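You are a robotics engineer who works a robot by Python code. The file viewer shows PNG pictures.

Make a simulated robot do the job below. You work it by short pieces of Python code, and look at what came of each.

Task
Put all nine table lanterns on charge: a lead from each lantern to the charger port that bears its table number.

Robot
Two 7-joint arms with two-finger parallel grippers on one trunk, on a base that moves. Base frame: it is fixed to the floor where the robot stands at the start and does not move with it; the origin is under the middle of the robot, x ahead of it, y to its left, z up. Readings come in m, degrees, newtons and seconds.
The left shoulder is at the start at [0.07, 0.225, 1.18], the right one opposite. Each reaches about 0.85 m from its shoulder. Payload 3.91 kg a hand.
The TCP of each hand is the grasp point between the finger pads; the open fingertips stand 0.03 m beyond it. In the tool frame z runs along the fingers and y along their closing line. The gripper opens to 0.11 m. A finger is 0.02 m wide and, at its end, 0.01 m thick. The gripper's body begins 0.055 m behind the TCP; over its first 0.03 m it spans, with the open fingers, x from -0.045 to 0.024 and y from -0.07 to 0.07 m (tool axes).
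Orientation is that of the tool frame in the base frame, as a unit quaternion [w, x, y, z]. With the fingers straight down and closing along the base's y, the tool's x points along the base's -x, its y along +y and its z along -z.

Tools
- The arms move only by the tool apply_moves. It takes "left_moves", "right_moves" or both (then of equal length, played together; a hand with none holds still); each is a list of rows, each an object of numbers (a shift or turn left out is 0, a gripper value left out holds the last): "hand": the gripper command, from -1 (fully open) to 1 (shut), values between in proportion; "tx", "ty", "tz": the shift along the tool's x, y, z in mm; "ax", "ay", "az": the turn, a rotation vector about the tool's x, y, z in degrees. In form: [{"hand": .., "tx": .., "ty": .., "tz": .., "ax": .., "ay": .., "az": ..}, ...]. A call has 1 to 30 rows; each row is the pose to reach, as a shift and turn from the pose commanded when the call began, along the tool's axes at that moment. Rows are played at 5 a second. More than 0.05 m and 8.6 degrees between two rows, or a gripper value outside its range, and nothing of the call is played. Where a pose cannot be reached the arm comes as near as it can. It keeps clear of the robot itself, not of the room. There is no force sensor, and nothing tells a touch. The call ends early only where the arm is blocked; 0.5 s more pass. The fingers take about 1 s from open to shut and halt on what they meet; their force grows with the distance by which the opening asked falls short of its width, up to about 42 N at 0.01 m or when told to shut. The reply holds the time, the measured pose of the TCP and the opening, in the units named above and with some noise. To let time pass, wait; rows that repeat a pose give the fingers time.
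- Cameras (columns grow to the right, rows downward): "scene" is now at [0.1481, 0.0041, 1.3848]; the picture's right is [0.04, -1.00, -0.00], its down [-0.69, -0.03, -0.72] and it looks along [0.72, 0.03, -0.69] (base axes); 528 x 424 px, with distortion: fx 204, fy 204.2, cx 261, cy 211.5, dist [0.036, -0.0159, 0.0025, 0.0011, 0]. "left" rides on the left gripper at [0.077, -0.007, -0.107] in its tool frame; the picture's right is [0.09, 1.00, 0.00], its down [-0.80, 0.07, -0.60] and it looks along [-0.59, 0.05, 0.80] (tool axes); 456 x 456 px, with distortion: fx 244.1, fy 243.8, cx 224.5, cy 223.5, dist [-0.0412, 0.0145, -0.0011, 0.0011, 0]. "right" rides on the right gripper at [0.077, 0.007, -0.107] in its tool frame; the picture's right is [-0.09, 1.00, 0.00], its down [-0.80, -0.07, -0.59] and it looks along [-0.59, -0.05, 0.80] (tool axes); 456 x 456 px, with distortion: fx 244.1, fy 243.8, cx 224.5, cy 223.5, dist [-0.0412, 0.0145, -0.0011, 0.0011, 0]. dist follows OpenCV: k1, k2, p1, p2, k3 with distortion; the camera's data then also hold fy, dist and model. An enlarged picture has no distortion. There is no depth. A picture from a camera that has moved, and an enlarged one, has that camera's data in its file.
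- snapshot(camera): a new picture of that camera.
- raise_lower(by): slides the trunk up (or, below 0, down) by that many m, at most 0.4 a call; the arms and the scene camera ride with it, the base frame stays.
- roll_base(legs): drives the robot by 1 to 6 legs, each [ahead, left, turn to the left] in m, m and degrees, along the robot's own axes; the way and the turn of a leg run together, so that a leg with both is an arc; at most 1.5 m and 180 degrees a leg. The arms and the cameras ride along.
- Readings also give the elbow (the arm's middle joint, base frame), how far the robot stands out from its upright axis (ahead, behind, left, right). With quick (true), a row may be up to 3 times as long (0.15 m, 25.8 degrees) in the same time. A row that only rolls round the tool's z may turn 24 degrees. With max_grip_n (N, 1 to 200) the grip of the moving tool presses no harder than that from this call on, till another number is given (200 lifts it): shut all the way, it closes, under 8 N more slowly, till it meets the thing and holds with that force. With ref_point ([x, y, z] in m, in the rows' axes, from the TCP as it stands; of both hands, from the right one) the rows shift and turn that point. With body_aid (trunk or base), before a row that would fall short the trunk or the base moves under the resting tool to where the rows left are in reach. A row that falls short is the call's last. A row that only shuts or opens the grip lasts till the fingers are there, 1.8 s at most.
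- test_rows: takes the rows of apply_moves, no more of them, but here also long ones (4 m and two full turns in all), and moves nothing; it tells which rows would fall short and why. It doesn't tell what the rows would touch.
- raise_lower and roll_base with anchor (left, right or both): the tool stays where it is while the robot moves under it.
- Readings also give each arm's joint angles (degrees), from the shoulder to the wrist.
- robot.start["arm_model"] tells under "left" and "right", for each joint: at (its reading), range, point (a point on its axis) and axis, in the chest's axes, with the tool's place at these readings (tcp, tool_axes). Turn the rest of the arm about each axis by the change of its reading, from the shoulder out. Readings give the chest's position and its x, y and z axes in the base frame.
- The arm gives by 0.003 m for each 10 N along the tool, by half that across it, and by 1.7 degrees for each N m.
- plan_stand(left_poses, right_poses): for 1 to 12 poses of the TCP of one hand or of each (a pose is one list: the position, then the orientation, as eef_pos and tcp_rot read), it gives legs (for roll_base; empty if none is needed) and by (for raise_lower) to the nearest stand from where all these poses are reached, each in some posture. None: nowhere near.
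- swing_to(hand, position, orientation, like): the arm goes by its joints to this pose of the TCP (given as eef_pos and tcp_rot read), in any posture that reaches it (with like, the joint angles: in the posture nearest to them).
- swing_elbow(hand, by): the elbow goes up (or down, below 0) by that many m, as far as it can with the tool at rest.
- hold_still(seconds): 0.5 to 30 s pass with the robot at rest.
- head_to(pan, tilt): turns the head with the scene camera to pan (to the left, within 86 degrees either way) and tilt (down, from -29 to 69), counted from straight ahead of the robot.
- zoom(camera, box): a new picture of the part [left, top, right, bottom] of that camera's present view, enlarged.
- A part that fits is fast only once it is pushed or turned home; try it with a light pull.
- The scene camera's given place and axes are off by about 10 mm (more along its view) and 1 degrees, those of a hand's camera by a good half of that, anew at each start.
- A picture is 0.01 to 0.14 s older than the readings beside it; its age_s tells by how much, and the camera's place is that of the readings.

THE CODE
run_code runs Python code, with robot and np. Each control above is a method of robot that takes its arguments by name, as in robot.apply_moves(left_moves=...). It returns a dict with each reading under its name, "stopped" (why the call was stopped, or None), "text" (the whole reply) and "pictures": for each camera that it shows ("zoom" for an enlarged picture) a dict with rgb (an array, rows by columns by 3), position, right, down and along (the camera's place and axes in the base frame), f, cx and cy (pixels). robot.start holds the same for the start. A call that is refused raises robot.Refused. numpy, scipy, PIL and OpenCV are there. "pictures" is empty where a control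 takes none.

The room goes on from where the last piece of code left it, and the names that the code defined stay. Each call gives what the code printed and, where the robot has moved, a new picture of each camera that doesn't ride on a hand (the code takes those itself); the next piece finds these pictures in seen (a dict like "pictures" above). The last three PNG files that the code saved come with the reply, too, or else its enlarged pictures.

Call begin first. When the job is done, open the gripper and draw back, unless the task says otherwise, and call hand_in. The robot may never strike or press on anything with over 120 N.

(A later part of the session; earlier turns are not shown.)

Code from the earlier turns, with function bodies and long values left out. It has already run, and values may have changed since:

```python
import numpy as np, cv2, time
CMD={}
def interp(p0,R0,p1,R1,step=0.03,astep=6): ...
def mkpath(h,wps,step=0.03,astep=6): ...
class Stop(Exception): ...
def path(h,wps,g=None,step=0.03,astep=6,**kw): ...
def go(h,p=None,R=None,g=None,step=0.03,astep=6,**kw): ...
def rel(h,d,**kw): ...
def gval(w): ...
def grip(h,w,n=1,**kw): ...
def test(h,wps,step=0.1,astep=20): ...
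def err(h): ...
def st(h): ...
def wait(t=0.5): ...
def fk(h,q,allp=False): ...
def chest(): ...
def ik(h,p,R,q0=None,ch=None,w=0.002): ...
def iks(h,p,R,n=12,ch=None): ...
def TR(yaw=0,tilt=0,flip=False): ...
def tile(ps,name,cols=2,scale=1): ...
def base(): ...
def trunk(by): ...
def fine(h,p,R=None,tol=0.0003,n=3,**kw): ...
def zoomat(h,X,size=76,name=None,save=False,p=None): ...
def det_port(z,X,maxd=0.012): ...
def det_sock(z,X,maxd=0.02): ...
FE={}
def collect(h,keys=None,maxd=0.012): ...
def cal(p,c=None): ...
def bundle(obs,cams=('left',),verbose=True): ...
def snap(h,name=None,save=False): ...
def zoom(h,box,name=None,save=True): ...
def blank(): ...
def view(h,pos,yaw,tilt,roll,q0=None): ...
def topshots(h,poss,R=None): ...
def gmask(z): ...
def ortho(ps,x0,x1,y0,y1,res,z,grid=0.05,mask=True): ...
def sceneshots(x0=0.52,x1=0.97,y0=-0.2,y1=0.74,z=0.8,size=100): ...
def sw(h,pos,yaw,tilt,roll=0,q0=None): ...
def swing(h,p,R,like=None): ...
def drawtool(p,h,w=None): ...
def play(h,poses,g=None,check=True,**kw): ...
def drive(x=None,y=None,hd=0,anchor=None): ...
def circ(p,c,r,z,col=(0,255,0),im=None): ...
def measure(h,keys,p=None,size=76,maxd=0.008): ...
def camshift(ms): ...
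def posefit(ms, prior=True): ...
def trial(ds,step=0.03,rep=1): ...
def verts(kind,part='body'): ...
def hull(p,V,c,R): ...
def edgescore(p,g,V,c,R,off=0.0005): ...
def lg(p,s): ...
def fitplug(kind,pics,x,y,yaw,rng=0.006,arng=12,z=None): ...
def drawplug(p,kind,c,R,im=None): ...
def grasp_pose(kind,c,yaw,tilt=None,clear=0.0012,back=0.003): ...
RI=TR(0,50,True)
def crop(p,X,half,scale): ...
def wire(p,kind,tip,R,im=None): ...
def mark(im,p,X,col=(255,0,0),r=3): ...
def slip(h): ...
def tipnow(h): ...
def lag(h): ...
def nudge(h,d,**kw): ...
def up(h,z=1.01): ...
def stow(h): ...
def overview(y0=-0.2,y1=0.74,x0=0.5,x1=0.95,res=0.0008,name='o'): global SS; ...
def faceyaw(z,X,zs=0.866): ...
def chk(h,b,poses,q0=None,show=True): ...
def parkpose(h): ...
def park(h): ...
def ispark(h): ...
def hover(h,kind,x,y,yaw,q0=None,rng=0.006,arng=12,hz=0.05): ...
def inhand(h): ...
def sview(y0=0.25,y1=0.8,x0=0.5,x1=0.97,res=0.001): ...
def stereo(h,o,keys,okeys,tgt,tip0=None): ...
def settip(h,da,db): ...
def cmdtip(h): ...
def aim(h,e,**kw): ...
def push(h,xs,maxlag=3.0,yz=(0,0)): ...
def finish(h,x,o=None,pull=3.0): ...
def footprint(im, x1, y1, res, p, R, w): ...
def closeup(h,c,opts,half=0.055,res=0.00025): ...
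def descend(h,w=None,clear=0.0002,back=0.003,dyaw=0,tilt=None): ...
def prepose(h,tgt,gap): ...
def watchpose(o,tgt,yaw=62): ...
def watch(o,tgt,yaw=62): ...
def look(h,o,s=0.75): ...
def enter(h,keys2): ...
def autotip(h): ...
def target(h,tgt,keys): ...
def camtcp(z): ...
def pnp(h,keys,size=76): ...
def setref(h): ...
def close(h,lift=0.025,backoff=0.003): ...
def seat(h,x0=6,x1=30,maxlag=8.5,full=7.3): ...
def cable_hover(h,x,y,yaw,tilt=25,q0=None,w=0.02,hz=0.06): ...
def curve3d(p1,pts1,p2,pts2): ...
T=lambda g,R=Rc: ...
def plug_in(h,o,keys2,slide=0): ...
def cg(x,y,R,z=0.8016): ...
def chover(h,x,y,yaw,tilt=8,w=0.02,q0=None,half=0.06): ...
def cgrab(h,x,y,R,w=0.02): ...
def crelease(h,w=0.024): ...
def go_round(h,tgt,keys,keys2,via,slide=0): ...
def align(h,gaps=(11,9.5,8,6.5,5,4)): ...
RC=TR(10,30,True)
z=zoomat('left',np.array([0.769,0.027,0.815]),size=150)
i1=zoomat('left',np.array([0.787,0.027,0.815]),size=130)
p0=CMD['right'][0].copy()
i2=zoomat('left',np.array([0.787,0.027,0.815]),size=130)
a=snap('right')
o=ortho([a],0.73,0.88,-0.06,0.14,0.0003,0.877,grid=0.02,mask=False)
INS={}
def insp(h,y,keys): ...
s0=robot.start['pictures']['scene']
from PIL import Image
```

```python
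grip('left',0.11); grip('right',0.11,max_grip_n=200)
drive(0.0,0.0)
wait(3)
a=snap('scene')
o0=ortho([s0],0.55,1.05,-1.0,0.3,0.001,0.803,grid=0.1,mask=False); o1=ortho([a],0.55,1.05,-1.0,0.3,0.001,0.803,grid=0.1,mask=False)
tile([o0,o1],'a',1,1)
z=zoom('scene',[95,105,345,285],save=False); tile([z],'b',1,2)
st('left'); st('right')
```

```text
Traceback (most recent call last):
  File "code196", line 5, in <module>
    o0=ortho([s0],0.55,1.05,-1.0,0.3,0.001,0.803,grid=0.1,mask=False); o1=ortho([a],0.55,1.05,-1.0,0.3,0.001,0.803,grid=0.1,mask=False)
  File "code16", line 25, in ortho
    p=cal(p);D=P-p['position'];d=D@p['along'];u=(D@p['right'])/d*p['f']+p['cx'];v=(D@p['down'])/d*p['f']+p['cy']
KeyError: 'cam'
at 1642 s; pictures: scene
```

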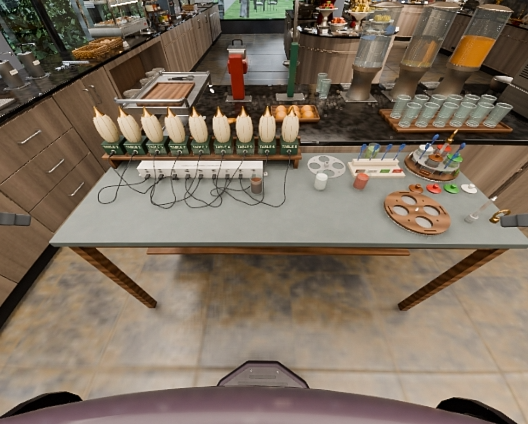

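```python
s0=dict(s0); s0['cam']='scene'
for k in ('position','right','down','along'): s0[k]=np.array(s0[k])
a=snap('scene')
try:
    o0=ortho([s0],0.55,1.05,-1.0,0.3,0.001,0.803,grid=0.1,mask=False); o1=ortho([a],0.55,1.05,-1.0,0.3,0.001,0.803,grid=0.1,mask=False)
    tile([o0,o1],'a',1,1)
except Exception as e: print('err',repr(e))
z=zoom('scene',[85,90,315,230],save=False); tile([z],'b',1,2)
st('left'); st('right')
```

```text
left pos [0.3572, 0.5009, 1.1302] open 0.1095 q [61.2, 128.8, -47.4, 123.0, -58.5, 20.6, -75.3] elbow [-0.0823, 0.4669, 1.3017] err [0.  0.1 0. ] [0. 0. 0.] t 1642.3
right pos [0.3585, -0.5024, 1.1299] open 0.1101 q [62.4, 128.4, -47.8, 122.9, -59.3, 20.5, -75.6] elbow [-0.0818, -0.4745, 1.2969] err [0.  0.1 0. ] [-0.03  0.11  0.11] t 1642.3
at 1642 s; pictures: a.png, b.png
```

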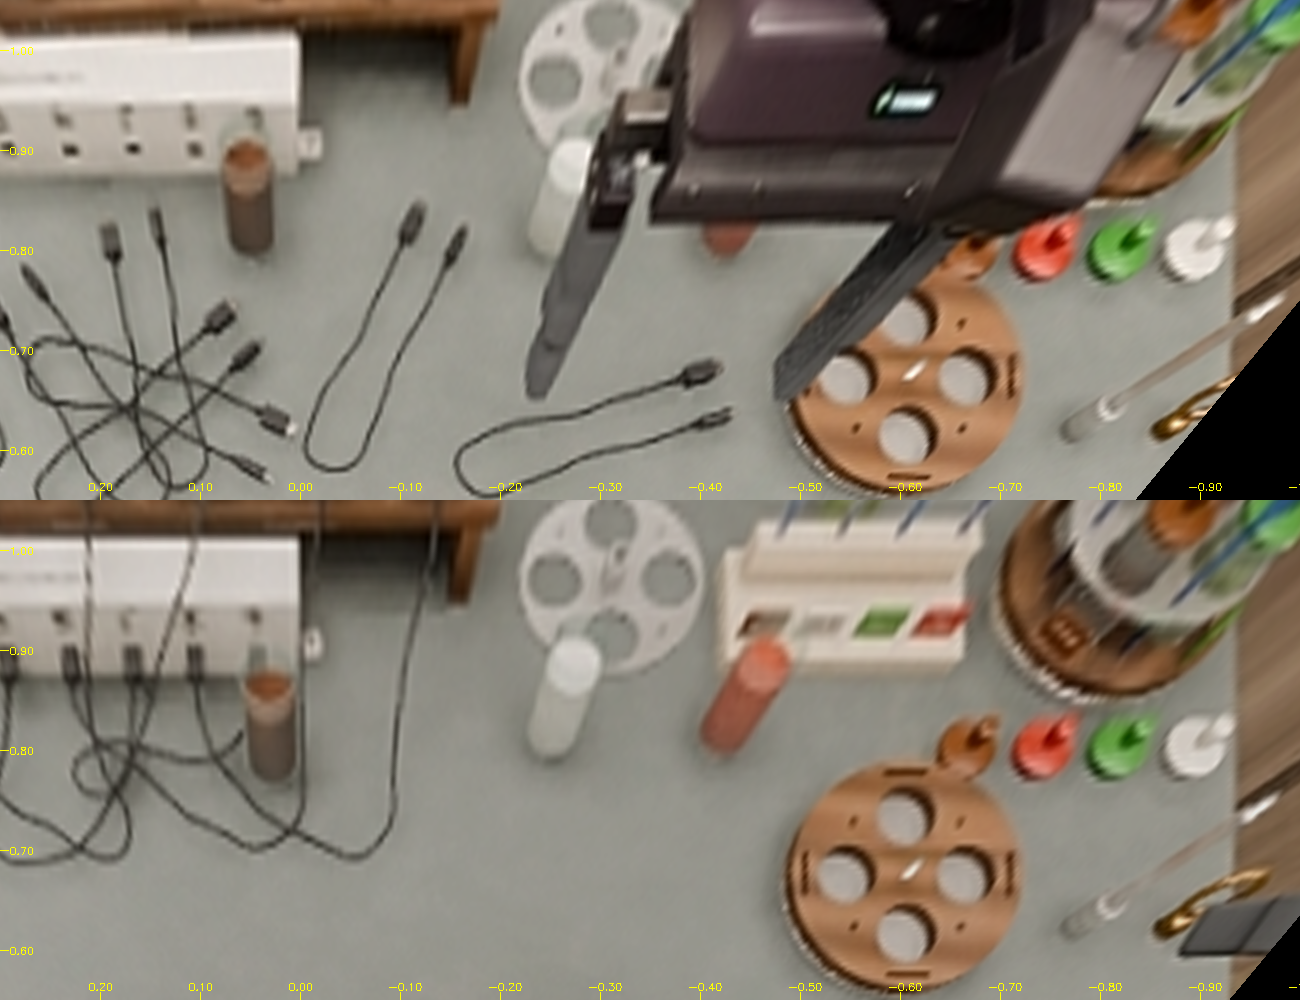

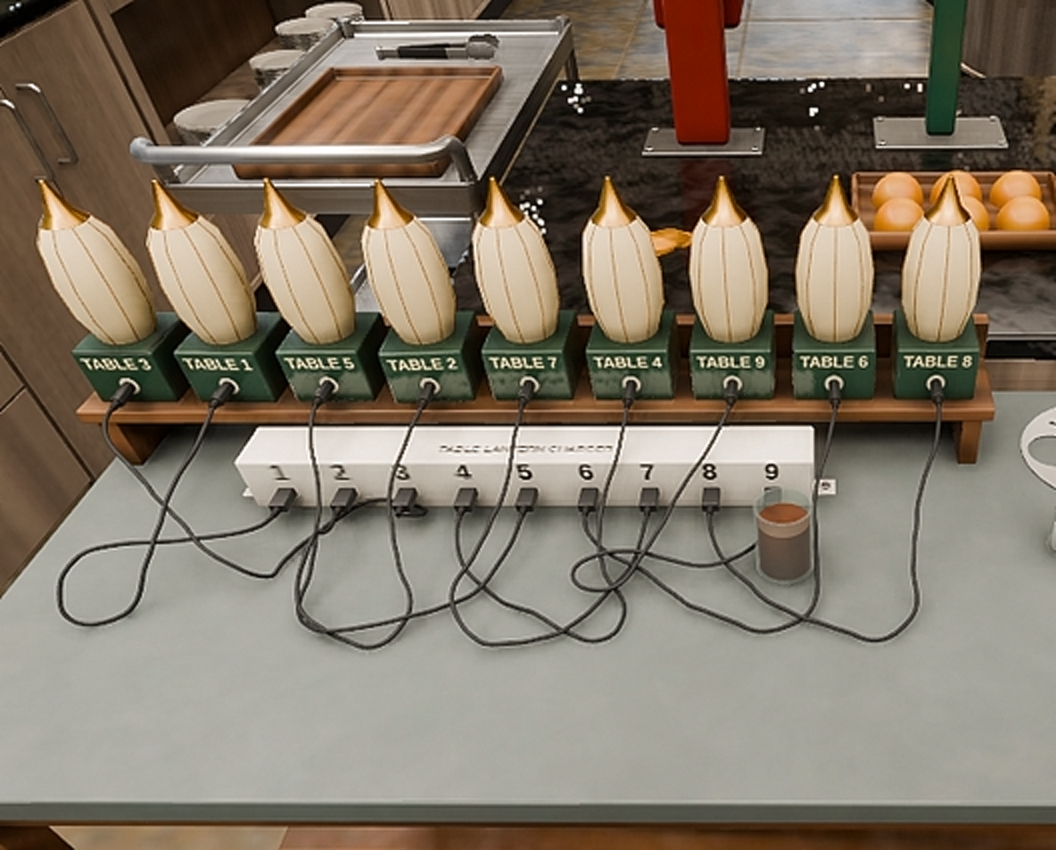

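Request:
hand_in()

```text
Handed in.
```

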